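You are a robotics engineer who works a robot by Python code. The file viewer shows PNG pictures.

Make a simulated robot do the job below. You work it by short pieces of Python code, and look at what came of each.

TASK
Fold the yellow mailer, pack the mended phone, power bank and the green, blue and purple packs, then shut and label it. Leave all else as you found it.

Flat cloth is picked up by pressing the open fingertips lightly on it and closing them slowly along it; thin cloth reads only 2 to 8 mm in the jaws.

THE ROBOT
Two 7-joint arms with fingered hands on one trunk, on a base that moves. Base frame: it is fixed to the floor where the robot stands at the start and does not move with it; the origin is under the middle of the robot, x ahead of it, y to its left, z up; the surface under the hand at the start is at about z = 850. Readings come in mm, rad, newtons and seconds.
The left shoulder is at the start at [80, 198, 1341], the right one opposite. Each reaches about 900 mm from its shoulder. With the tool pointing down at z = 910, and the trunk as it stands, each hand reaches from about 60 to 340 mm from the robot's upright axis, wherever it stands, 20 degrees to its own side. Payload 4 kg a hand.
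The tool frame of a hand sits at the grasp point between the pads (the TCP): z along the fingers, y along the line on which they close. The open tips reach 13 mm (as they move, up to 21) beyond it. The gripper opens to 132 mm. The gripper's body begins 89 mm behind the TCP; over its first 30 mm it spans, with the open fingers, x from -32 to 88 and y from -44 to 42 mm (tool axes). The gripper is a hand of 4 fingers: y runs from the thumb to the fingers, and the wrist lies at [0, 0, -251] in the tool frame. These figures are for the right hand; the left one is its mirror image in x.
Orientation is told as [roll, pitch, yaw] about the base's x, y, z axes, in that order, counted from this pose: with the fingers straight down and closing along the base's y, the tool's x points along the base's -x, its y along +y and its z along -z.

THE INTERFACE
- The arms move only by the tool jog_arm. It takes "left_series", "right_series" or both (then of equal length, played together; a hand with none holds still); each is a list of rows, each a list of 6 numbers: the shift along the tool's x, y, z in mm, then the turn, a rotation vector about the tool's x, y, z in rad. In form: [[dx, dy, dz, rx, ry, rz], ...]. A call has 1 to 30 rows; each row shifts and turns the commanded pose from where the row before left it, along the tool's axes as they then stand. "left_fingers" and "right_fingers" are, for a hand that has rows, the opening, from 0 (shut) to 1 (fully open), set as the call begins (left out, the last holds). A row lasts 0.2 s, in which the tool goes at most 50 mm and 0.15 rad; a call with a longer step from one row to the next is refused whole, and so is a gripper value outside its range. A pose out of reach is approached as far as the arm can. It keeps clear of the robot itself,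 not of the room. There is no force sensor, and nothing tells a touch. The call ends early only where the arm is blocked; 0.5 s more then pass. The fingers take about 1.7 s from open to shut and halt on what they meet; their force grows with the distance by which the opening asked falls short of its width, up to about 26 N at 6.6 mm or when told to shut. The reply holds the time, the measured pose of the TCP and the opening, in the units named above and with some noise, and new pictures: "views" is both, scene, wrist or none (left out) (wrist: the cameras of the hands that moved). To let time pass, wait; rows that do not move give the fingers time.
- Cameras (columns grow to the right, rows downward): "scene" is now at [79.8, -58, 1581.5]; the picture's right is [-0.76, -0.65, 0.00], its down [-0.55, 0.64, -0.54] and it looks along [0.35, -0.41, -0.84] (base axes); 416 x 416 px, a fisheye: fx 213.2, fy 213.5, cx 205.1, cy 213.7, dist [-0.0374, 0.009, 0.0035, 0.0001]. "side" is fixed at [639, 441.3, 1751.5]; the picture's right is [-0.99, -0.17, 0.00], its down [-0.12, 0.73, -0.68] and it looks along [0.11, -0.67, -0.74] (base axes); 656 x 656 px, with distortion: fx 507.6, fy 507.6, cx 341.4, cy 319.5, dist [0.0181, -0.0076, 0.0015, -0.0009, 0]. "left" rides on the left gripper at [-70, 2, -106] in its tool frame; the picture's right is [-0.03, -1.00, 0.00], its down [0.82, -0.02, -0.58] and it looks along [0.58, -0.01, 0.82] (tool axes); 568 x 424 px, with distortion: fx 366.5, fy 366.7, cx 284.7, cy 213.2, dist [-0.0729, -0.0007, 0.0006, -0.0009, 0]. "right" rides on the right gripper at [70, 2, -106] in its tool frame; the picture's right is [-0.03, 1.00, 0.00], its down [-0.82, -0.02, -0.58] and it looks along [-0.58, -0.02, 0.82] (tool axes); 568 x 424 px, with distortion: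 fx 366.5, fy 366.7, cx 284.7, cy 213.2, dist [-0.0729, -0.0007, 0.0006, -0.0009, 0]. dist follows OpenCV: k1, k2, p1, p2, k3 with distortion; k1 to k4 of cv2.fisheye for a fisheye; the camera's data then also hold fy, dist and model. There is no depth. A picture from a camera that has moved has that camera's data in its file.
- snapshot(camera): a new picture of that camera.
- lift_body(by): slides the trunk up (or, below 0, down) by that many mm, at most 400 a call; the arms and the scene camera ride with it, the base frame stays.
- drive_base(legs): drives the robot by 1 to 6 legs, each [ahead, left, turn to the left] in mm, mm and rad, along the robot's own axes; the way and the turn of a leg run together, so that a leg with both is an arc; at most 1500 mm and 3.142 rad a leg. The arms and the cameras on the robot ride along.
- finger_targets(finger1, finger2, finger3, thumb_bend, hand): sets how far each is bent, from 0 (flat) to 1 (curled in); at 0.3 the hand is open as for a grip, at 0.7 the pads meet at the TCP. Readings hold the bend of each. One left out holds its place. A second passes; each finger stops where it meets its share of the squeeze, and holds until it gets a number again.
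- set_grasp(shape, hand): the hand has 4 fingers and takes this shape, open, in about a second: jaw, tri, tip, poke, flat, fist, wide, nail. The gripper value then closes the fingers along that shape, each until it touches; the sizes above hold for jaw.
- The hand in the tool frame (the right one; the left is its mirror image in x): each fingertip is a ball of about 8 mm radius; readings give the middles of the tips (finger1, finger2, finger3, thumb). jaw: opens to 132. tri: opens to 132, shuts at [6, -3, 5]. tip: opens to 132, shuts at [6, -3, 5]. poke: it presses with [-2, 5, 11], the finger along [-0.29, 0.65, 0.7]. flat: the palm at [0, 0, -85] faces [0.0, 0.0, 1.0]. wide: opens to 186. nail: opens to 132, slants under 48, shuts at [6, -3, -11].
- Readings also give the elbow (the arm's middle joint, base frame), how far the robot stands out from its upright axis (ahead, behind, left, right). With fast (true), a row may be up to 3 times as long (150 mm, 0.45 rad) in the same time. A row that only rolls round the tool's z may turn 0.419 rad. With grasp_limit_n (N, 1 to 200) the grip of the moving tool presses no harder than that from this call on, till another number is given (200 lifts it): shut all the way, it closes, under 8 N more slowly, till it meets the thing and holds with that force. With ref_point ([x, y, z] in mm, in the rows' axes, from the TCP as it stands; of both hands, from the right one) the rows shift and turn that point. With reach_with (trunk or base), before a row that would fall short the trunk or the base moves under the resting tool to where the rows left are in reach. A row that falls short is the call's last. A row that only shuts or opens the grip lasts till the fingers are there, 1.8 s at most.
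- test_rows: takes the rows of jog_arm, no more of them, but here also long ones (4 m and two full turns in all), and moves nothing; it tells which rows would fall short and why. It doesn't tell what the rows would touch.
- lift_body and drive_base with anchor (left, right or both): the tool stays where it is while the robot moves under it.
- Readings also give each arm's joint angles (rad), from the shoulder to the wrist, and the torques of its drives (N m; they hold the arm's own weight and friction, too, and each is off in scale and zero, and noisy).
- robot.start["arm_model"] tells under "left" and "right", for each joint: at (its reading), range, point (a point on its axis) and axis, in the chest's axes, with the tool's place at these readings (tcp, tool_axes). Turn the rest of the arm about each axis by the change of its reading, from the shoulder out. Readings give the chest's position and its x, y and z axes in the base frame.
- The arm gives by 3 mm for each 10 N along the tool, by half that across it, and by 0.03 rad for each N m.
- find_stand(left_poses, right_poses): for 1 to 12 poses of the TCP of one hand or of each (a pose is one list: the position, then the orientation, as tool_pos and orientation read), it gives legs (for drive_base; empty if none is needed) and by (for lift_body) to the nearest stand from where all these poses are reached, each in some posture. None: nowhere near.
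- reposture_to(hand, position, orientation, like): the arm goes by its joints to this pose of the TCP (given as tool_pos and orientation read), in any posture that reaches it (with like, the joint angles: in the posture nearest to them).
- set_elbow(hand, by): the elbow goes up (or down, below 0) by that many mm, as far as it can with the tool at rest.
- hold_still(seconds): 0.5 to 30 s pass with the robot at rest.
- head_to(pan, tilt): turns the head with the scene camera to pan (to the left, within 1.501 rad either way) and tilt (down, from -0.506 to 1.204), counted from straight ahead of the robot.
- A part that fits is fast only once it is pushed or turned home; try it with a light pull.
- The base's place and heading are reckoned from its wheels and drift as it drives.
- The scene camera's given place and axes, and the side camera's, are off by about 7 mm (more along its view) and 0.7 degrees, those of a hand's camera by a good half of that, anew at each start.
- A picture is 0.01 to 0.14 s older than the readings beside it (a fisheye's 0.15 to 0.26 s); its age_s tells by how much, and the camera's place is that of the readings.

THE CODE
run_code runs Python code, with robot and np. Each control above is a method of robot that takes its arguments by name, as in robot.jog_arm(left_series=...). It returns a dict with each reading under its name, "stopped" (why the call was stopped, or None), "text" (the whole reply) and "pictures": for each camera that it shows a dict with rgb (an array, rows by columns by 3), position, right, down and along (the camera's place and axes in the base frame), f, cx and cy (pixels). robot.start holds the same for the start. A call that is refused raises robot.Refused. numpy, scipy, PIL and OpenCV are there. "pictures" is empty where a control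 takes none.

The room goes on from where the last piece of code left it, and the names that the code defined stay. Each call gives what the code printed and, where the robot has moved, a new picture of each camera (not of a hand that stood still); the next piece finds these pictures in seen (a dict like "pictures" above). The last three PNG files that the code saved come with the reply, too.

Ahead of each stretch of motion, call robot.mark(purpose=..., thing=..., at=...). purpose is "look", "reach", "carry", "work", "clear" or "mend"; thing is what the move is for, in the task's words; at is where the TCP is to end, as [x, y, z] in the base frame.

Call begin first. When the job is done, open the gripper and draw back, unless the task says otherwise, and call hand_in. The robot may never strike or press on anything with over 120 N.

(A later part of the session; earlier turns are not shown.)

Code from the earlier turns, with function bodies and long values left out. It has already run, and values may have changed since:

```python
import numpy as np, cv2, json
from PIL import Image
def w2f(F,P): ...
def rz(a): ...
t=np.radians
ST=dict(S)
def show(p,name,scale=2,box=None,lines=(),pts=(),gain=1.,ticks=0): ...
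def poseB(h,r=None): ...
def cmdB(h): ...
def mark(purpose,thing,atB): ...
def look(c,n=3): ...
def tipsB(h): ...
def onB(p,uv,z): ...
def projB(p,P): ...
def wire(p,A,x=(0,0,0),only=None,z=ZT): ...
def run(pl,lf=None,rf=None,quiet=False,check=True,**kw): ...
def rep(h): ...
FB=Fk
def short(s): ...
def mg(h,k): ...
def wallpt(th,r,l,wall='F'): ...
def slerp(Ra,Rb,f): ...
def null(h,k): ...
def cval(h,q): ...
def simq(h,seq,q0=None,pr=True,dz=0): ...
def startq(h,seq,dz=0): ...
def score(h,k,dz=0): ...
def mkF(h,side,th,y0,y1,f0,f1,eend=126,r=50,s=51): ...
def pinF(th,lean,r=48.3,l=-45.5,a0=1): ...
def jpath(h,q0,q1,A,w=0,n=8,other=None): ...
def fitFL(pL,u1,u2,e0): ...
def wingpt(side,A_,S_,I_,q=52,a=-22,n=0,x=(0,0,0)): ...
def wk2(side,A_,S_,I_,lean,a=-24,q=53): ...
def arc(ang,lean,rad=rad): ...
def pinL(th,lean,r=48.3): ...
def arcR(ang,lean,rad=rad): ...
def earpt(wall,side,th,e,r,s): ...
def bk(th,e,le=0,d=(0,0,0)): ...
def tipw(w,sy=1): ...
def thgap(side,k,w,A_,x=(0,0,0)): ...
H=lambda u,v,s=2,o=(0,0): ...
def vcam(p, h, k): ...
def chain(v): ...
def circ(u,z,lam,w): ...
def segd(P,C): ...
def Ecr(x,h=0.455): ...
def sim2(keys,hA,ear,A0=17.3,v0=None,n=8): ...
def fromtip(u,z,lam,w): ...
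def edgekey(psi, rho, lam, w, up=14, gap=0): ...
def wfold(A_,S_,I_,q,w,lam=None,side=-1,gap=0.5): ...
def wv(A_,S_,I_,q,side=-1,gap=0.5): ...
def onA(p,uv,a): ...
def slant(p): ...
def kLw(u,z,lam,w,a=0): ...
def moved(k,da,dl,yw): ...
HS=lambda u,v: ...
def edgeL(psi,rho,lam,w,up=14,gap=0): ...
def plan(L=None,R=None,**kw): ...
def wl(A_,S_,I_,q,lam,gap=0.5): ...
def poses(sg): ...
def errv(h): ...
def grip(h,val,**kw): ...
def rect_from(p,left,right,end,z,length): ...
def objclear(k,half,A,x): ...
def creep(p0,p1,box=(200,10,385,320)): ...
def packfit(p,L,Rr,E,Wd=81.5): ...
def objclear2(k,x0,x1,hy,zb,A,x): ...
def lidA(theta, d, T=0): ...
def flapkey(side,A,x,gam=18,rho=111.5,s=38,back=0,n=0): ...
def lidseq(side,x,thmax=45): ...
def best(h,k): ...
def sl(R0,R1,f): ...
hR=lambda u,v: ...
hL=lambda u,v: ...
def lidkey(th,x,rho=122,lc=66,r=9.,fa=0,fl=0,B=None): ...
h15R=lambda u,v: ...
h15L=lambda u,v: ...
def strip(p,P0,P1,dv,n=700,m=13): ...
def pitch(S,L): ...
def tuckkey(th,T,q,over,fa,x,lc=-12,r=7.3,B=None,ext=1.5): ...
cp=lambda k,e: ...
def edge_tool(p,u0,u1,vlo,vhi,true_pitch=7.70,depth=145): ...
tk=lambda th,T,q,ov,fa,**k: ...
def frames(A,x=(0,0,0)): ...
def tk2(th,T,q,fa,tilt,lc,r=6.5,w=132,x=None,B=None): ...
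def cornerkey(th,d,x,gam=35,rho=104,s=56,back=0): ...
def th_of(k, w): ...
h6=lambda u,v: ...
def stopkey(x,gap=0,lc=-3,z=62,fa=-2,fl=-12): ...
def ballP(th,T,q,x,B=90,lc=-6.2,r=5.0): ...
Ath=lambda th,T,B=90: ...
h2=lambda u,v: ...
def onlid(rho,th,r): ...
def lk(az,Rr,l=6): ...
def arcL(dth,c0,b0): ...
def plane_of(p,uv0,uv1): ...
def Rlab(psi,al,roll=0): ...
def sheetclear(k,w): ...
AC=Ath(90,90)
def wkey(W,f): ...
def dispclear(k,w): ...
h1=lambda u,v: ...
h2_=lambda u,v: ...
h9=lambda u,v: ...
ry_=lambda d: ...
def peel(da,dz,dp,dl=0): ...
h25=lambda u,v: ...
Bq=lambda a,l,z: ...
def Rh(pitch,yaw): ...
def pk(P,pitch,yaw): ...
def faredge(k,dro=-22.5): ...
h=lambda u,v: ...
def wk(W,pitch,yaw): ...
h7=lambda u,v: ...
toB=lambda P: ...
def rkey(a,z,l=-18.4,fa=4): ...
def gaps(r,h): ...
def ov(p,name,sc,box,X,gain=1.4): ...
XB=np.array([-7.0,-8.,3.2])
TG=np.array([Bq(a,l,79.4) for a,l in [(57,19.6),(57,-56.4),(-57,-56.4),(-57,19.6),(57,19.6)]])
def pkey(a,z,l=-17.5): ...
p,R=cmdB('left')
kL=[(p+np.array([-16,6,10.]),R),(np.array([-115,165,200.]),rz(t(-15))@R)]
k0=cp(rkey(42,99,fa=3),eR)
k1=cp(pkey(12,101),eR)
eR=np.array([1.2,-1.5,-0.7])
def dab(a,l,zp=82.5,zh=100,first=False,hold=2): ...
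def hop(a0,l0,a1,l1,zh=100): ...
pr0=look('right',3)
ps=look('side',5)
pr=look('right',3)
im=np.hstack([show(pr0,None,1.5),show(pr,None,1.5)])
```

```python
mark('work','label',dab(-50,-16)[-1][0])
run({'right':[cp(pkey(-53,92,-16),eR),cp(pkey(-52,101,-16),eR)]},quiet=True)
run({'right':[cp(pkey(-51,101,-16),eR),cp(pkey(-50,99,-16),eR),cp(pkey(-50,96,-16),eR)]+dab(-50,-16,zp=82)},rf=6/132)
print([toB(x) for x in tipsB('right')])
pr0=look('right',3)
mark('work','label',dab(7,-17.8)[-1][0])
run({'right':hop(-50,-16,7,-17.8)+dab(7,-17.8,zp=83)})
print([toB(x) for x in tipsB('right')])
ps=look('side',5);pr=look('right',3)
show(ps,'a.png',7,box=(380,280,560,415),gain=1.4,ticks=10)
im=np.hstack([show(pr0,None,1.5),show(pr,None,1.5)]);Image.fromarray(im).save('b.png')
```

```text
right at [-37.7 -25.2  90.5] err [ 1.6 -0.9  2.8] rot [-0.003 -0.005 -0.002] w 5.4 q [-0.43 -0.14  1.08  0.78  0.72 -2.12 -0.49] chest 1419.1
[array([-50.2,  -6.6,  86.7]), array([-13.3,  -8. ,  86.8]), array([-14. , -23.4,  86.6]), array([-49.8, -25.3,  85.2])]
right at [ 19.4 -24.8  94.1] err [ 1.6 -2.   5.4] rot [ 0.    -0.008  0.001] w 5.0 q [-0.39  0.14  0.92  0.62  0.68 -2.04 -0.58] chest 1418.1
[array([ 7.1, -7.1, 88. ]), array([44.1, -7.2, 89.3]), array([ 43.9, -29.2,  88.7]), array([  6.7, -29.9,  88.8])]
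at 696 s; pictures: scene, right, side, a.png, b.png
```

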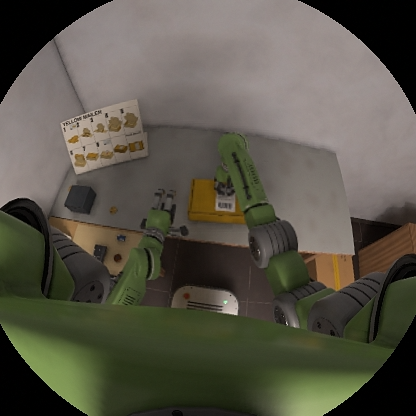

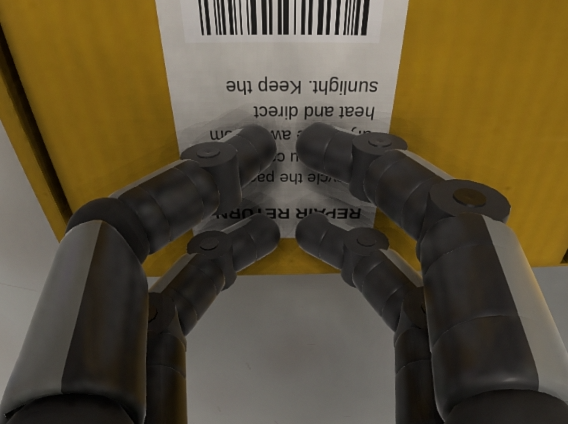

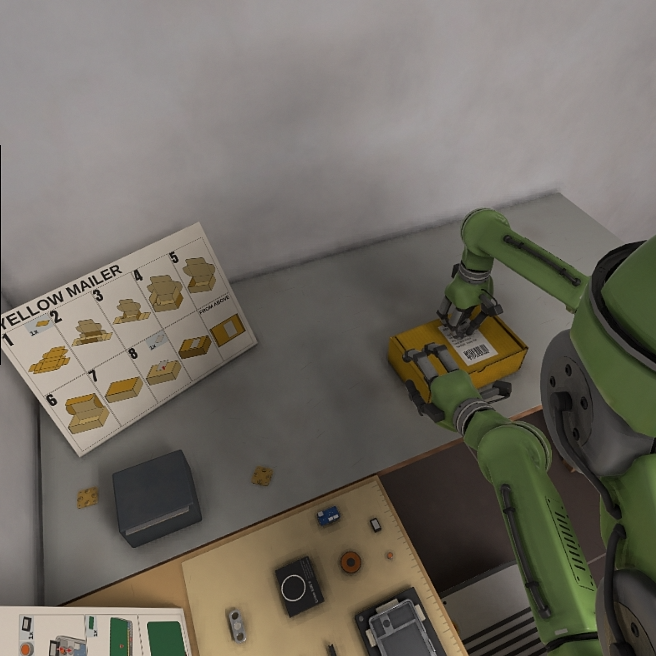

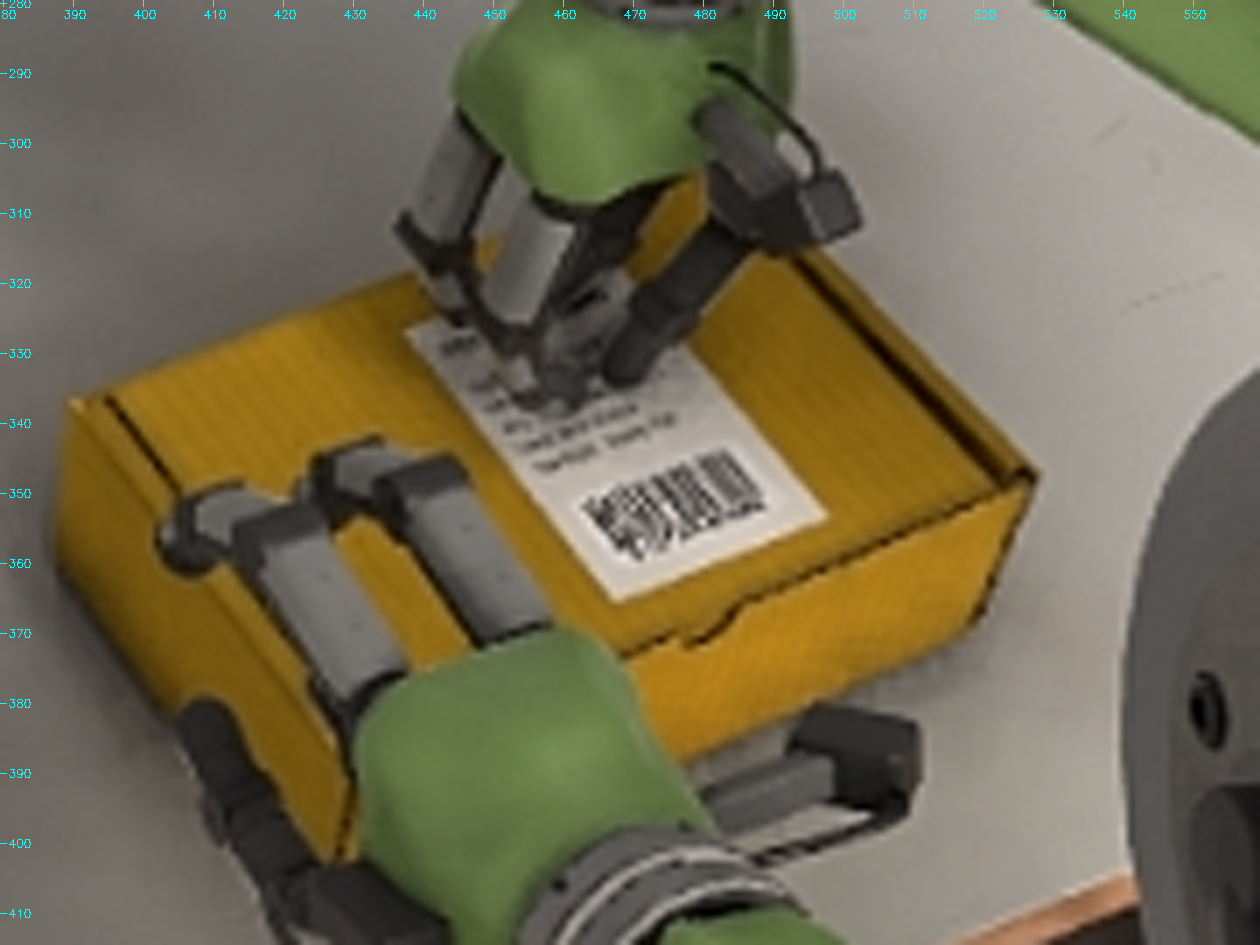

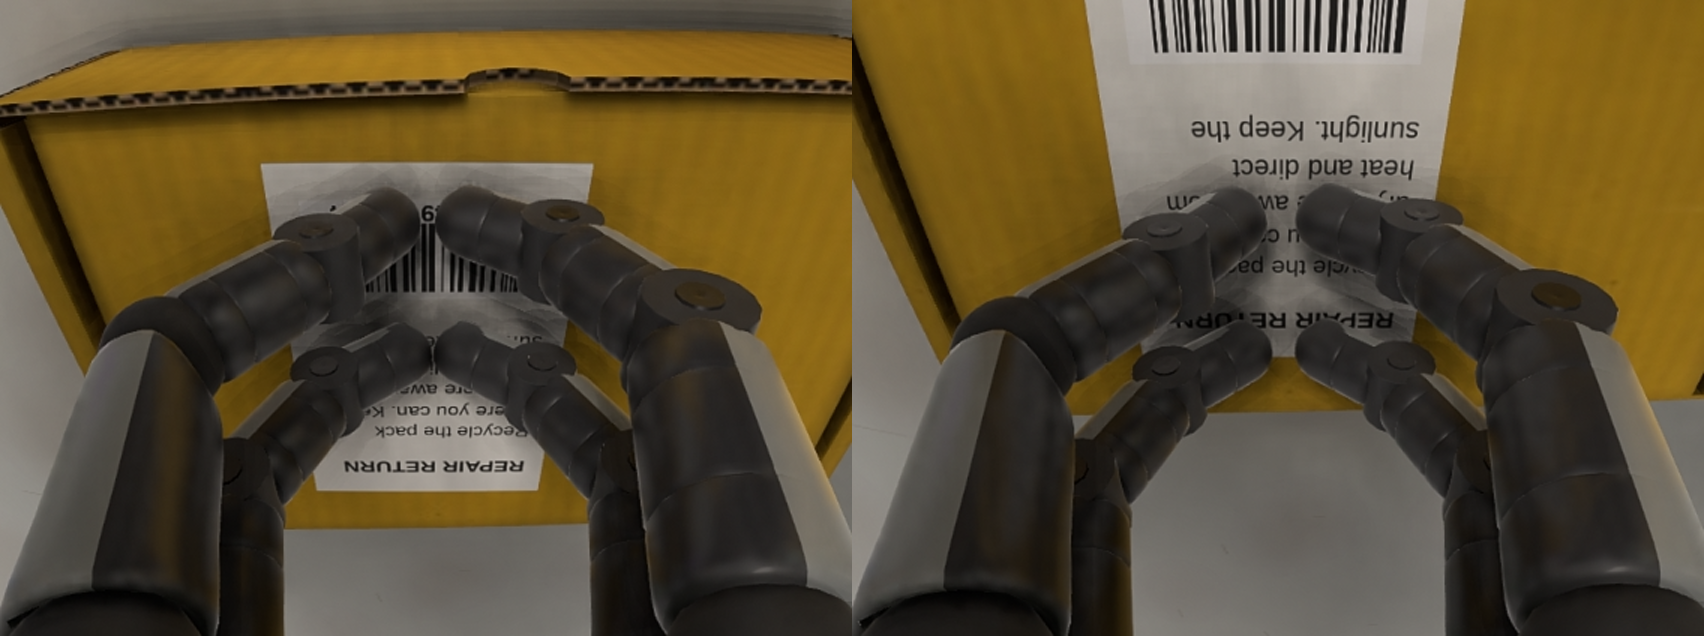

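```python
ps0=look('side',10);pr0=look('right',4);P0=poseB('right')[0]
ks=[cp(pkey(a,z,-17.8),eR) for a,z in [(7,86),(6,87),(2,86.9),(-2,86.8),(-5,86.7)]]
mark('work','label',ks[-1][0])
run({'right':ks})
print([toB(x) for x in tipsB('right')],poseB('right')[0]-P0)
ps=look('side',10);pr=look('right',4)
def edges(p,x,y0,y1):
    g=p['rgb'][y0:y1,x-3:x+4].astype(float).mean(1);b=g[:,2];d=np.abs(np.diff(b));i=d.argmax();w=d[max(i-2,0):i+3];return y0+.5+(np.arange(max(i-2,0),max(i-2,0)+len(w))*w).sum()/w.sum()
for p in (pr0,pr):
    y1=edges(p,288,222,256);y2=edges(p,288,int(y1)+12,300)
    print('label far edge',toB(onB(p,(288,y1),79.6)[0]),'lid back edge',toB(onB(p,(288,y2),79.6)[0]))
im=np.vstack([show(ps0,None,6,box=(380,295,540,385),gain=1.4),show(ps,None,6,box=(380,295,540,385),gain=1.4)]);Image.fromarray(im).save('a.png')
im=np.hstack([show(pr0,None,1.5),show(pr,None,1.5)]);Image.fromarray(im).save('b.png')
```

```text
right at [  8.1 -24.6  94.2] err [ 2.3 -1.1  1.8] rot [-0.001 -0.005 -0.004] w 4.6 q [-0.39  0.07  0.96  0.65  0.7  -2.06 -0.56] chest 1419.1
[array([-4.2, -6.2, 88.1]), array([32.2, -7.4, 89.5]), array([ 32. , -27.6,  89. ]), array([ -4.7, -29. ,  89. ])] [-11.29931704   0.23544528   0.1       ]
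label far edge [ 52.5 -16.7  79.6] lid back edge [ 74.2 -17.1  79.6]
label far edge [ 42.8 -17.3  79.6] lid back edge [ 53.3 -17.5  79.6]
at 698 s; pictures: scene, right, side, a.png, b.png
```

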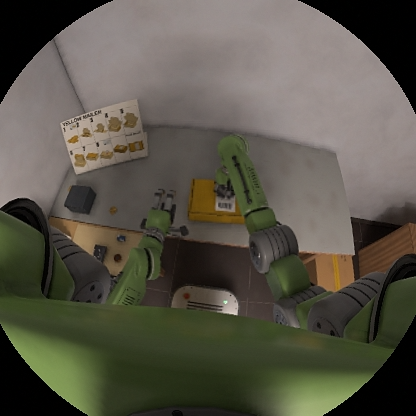

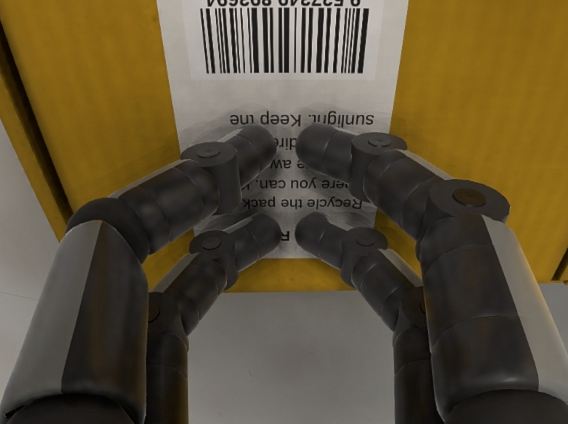

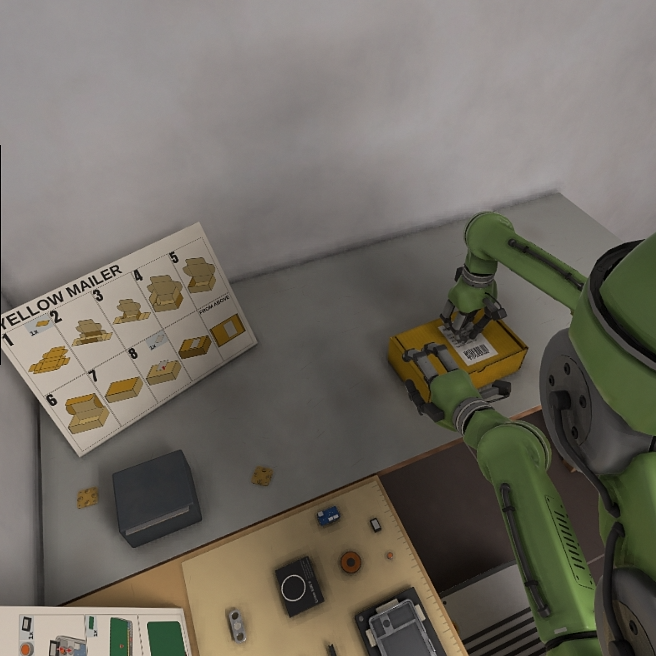

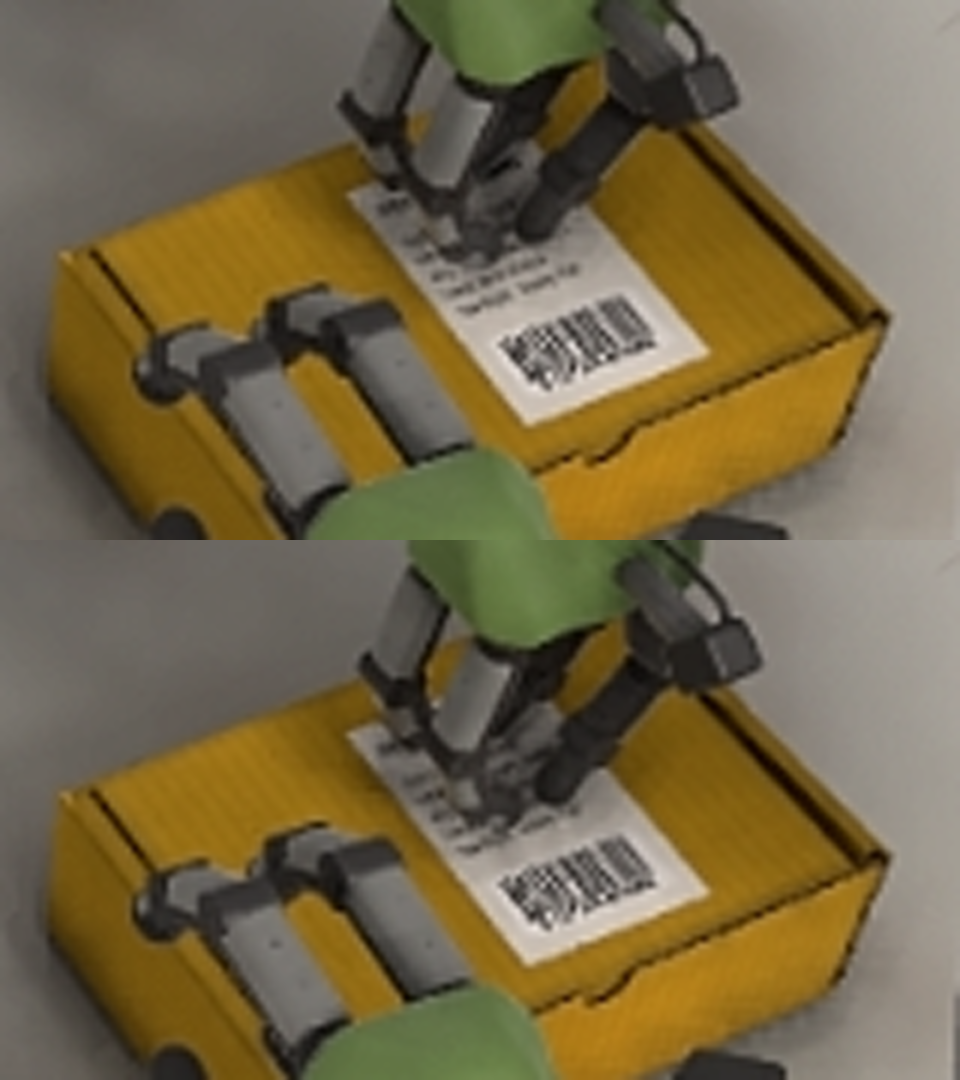

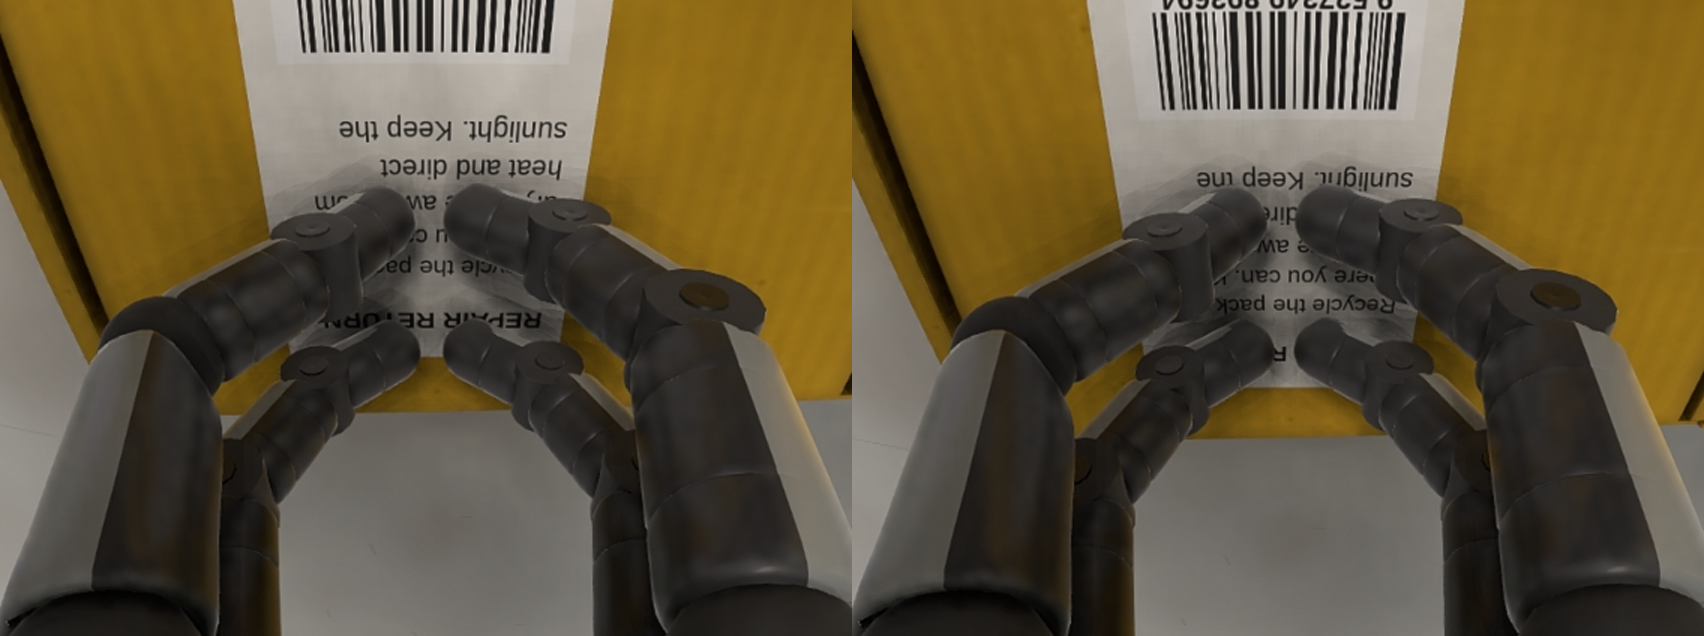

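```python
ks=[cp(pkey(a,z,l),eR) for a,z,l in [(-7,84.3,-17.6),(-13,83.5,-17.4),(-21,83,-17.1),(-29,82.5,-16.8),(-37,82,-16.5),(-45,81.5,-16.2),(-51,81.2,-16),(-54,81,-16)]]
mark('work','label',ks[-1][0])
run({'right':ks})
print([toB(x) for x in tipsB('right')])
ps=look('side',10);pr=look('right',4)
im=np.vstack([show(ps0,None,6,box=(380,295,540,385),gain=1.4),show(ps,None,6,box=(380,295,540,385),gain=1.4)]);Image.fromarray(im).save('a.png')
show(pr,'b.png',2,lines=[(projB(pr,TG),(0,255,0)),wire(pr,AC,XB,only=['Lid'])[0]])
```

```text
right at [-40.5 -26.6  91.1] err [ 2.8 -2.1  4.4] rot [ 0.002 -0.014 -0.003] w 4.5 q [-0.43 -0.17  1.11  0.78  0.72 -2.11 -0.5 ] chest 1419.1
[array([-52.8,  -5.5,  84.9]), array([-15.9,  -5. ,  86.5]), array([-16.5, -26.9,  86. ]), array([-53.2, -28.3,  85.7])]
at 700 s; pictures: scene, right, side, a.png, b.png
```

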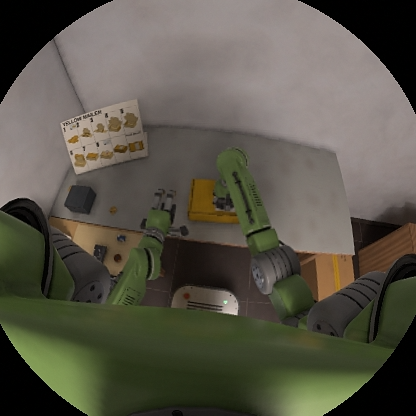

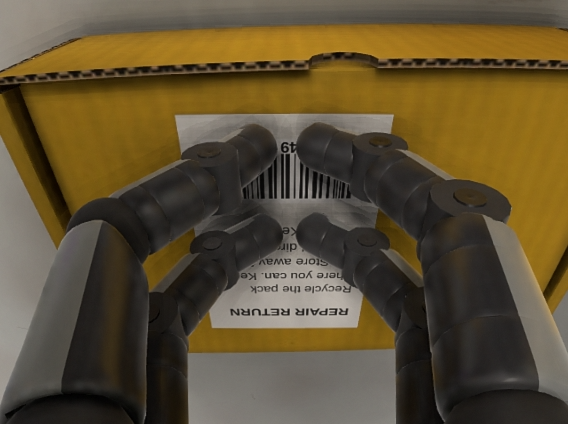

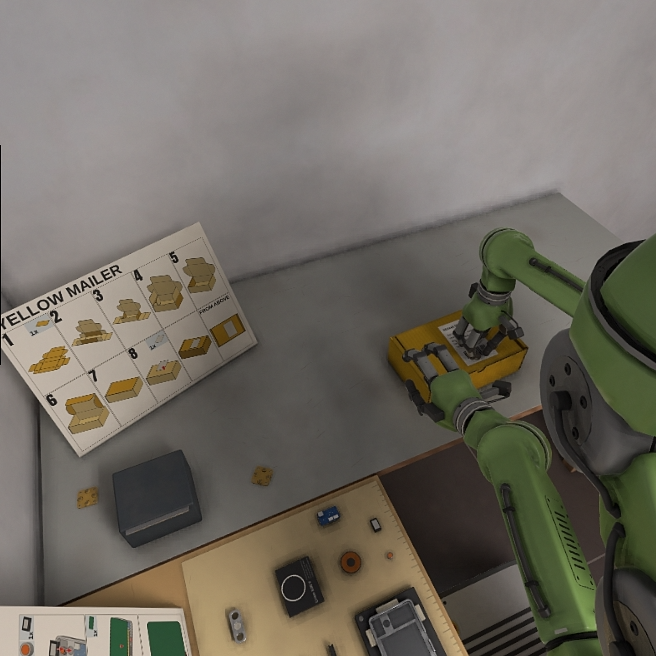

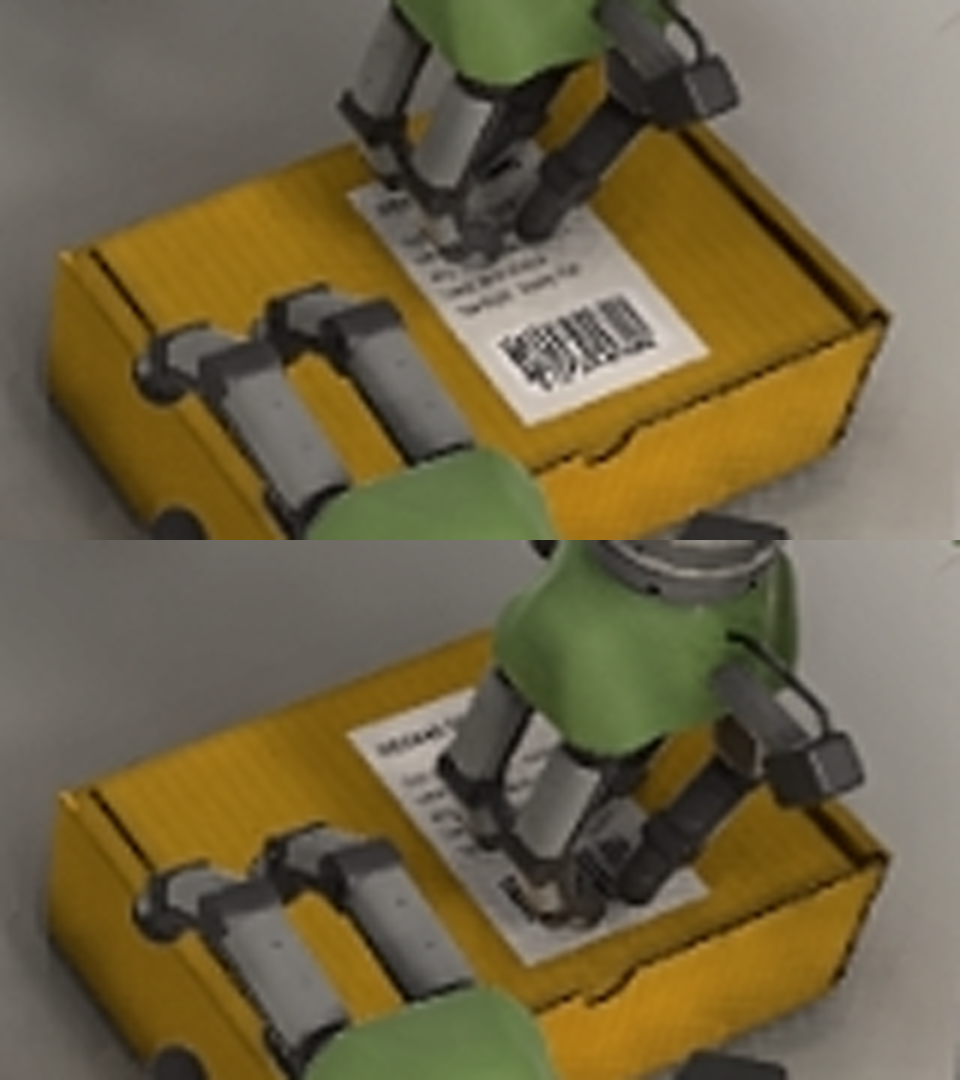

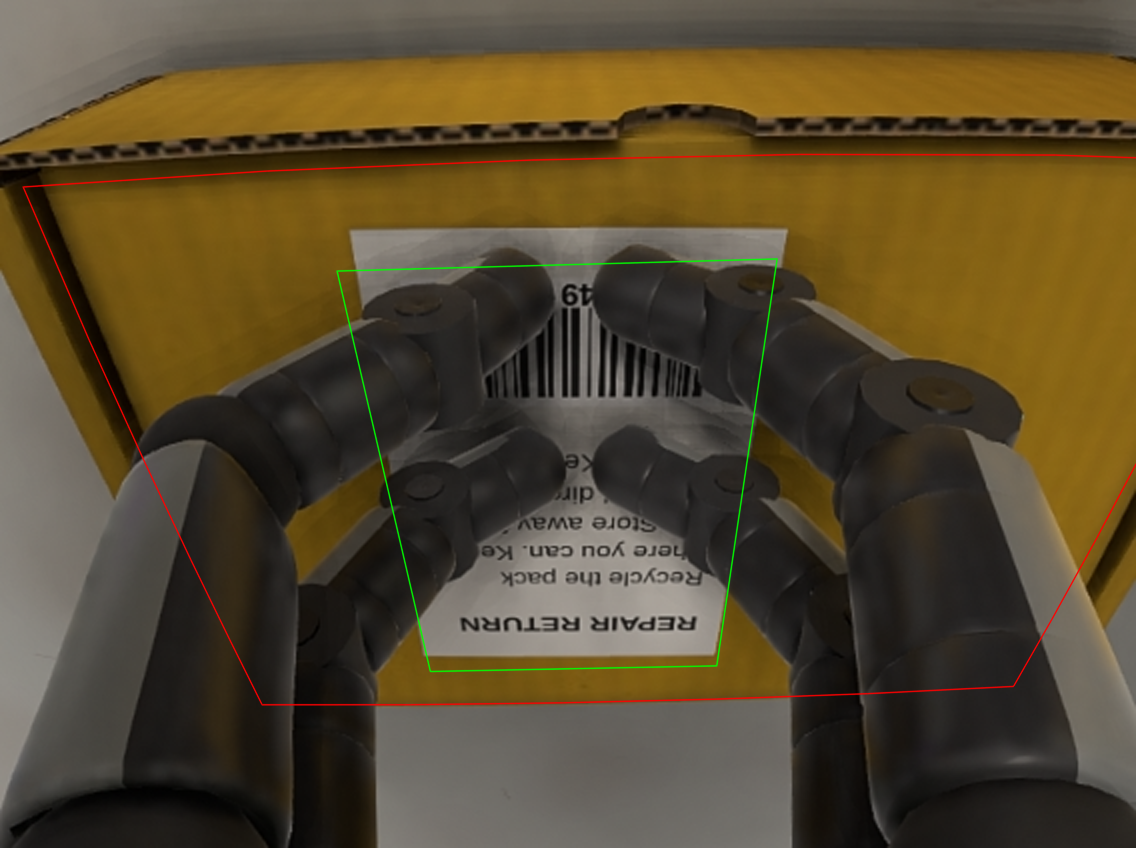

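```python
ks=[cp(pkey(a,z,l),eR) for a,z,l in [(-54,86,-15.3),(-54,87,-15.3),(-54,86,-15.3),(-54,82,-15.3),(-52,81.2,-15.4),(-45,81.4,-15.6),(-35,81.8,-15.9),(-25,82.2,-16.2),(-15,82.6,-16.6),(-5,83,-17),(4,83.2,-17.3),(10,83.3,-17.5)]]
mark('work','label',ks[-1][0])
run({'right':ks},rf=42/132)
print([toB(x) for x in tipsB('right')])
ps=look('side',10);pr=look('right',4)
im=np.vstack([show(ps0,None,6,box=(380,295,540,385),gain=1.4),show(ps,None,6,box=(380,295,540,385),gain=1.4)]);Image.fromarray(im).save('a.png')
show(pr,'b.png',2,lines=[(projB(pr,TG),(0,255,0)),wire(pr,AC,XB,only=['Lid'])[0]])
# retreat test
p,R=cmdB('right')
kR=[(p+np.array([0,0,25.]),R),(np.array([-75,-120,215.]),R)]
print(simq('right',kR))
```

```text
right at [ 22.9 -24.7  92.8] err [ 2.2 -2.3  3.8] rot [ 0.    -0.004  0.   ] w 42.0 q [-0.38  0.16  0.88  0.63  0.69 -2.05 -0.58] chest 1419.4
[array([10.6, 10.7, 86.5]), array([47. , 10.7, 88.4]), array([ 47. , -48.3,  87.6]), array([  9.4, -47.3,  87.5])]
right margin 0.58 0.01 
   body 206 156 
   end [-0.24 -0.53  1.65  0.84  1.04 -2.57 -0.38]
[(np.float64(0.5825847141210699), np.float64(206.58258391607313), array([-0.38775507,  0.14913338,  0.9433719 ,  0.61749471,  0.72653824,
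       -2.11569826, -0.5379694 ])), (np.float64(0.012127637313578354), np.float64(156.21579720281443), array([-0.23549783, -0.5283261 ,  1.64593236,  0.84239374,  1.03756784,
       -2.56691031, -0.37908611]))]
at 703 s; pictures: scene, right, side, a.png, b.png
```

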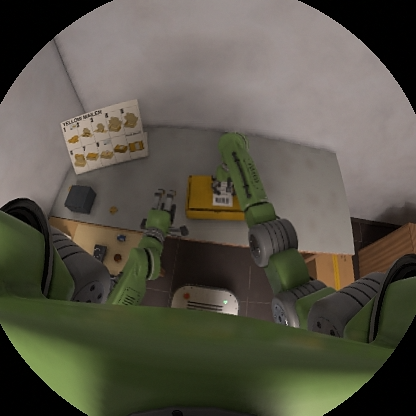

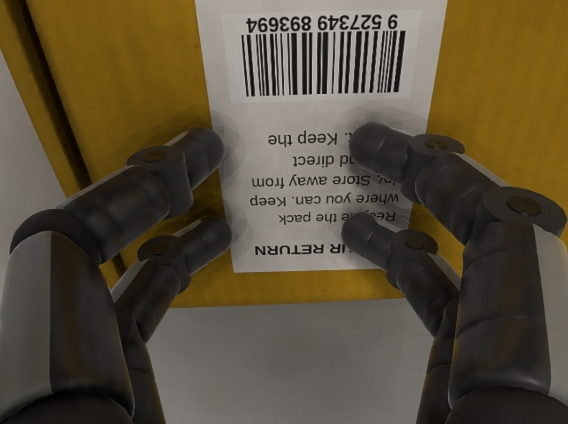

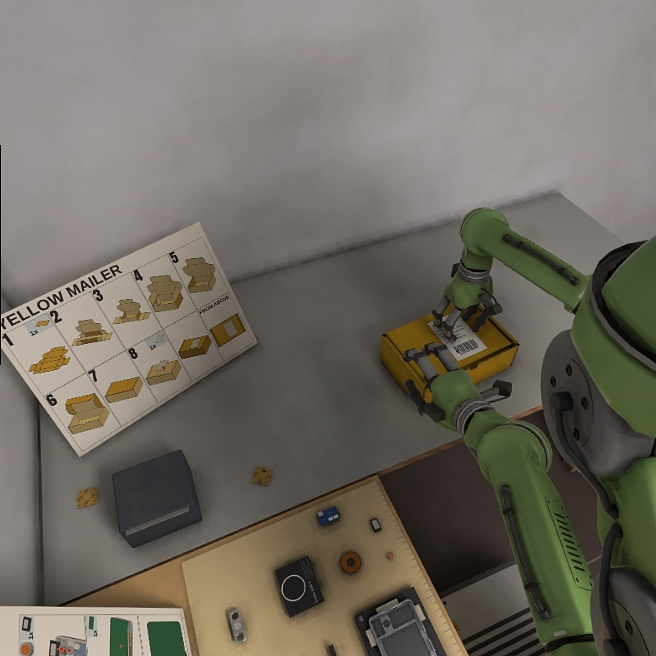

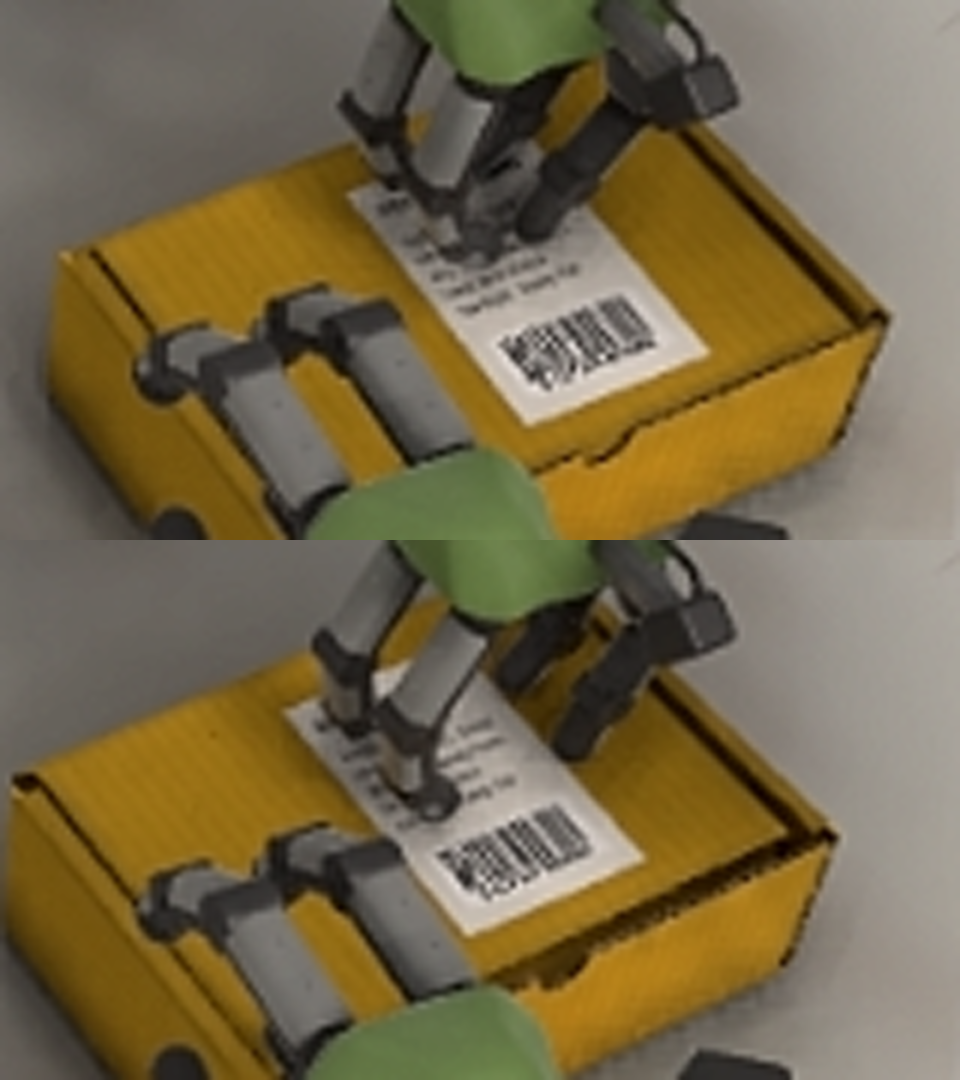

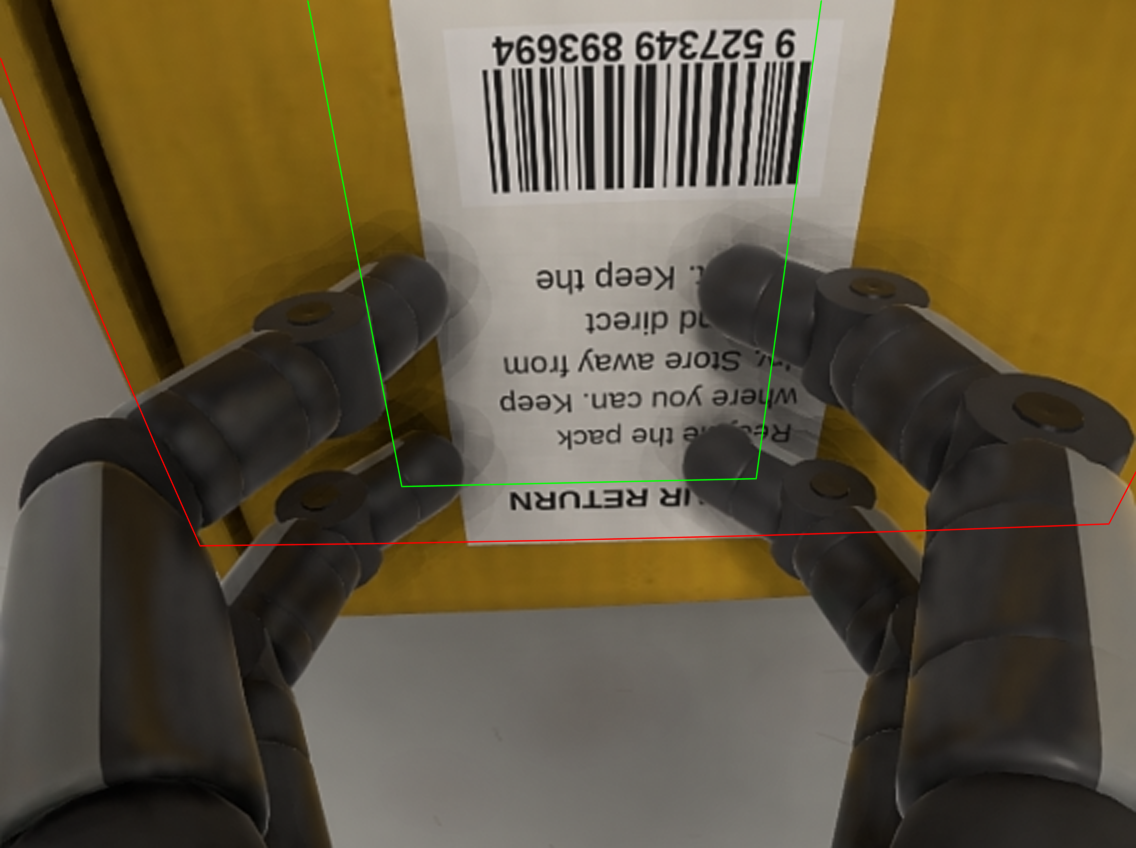

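```python
psA=look('side',10)
p,R=cmdB('right')
kR=[(p+np.array([0,0,22.]),R),(np.array([-30,-12,165.]),R)]
print(simq('right',kR)[-1][:2])
mark('clear','label',kR[-1][0])
run(plan(R=kR,v=20))
ps=look('side',10);pr=look('right',4);pc=look('scene',8);pl_=look('left',4)
im=np.vstack([show(psA,None,7,box=(372,290,532,400),gain=1.5),show(ps,None,7,box=(372,290,532,400),gain=1.5)]);Image.fromarray(im).save('a.png')
show(pr,'b.png',2.4,ticks=40,gain=1.3)
show(pl_,'c.png',2,ticks=40)
```

```text
right margin 0.60 0.41 
   body 206 192 
   end [-0.45 -0.1   1.25  0.7   0.87 -2.35 -0.33]
(np.float64(0.4129637702474884), np.float64(192.9567391424821))
right at [-29.8 -13.4 164.6] err [ 0.2 -1.4 -0.4] rot [-0.003 -0.    -0.004] w 41.0 q [-0.45 -0.1   1.24  0.72  0.88 -2.37 -0.32] chest 1418.6
at 705 s; pictures: scene, right, side, a.png, b.png, c.png
```

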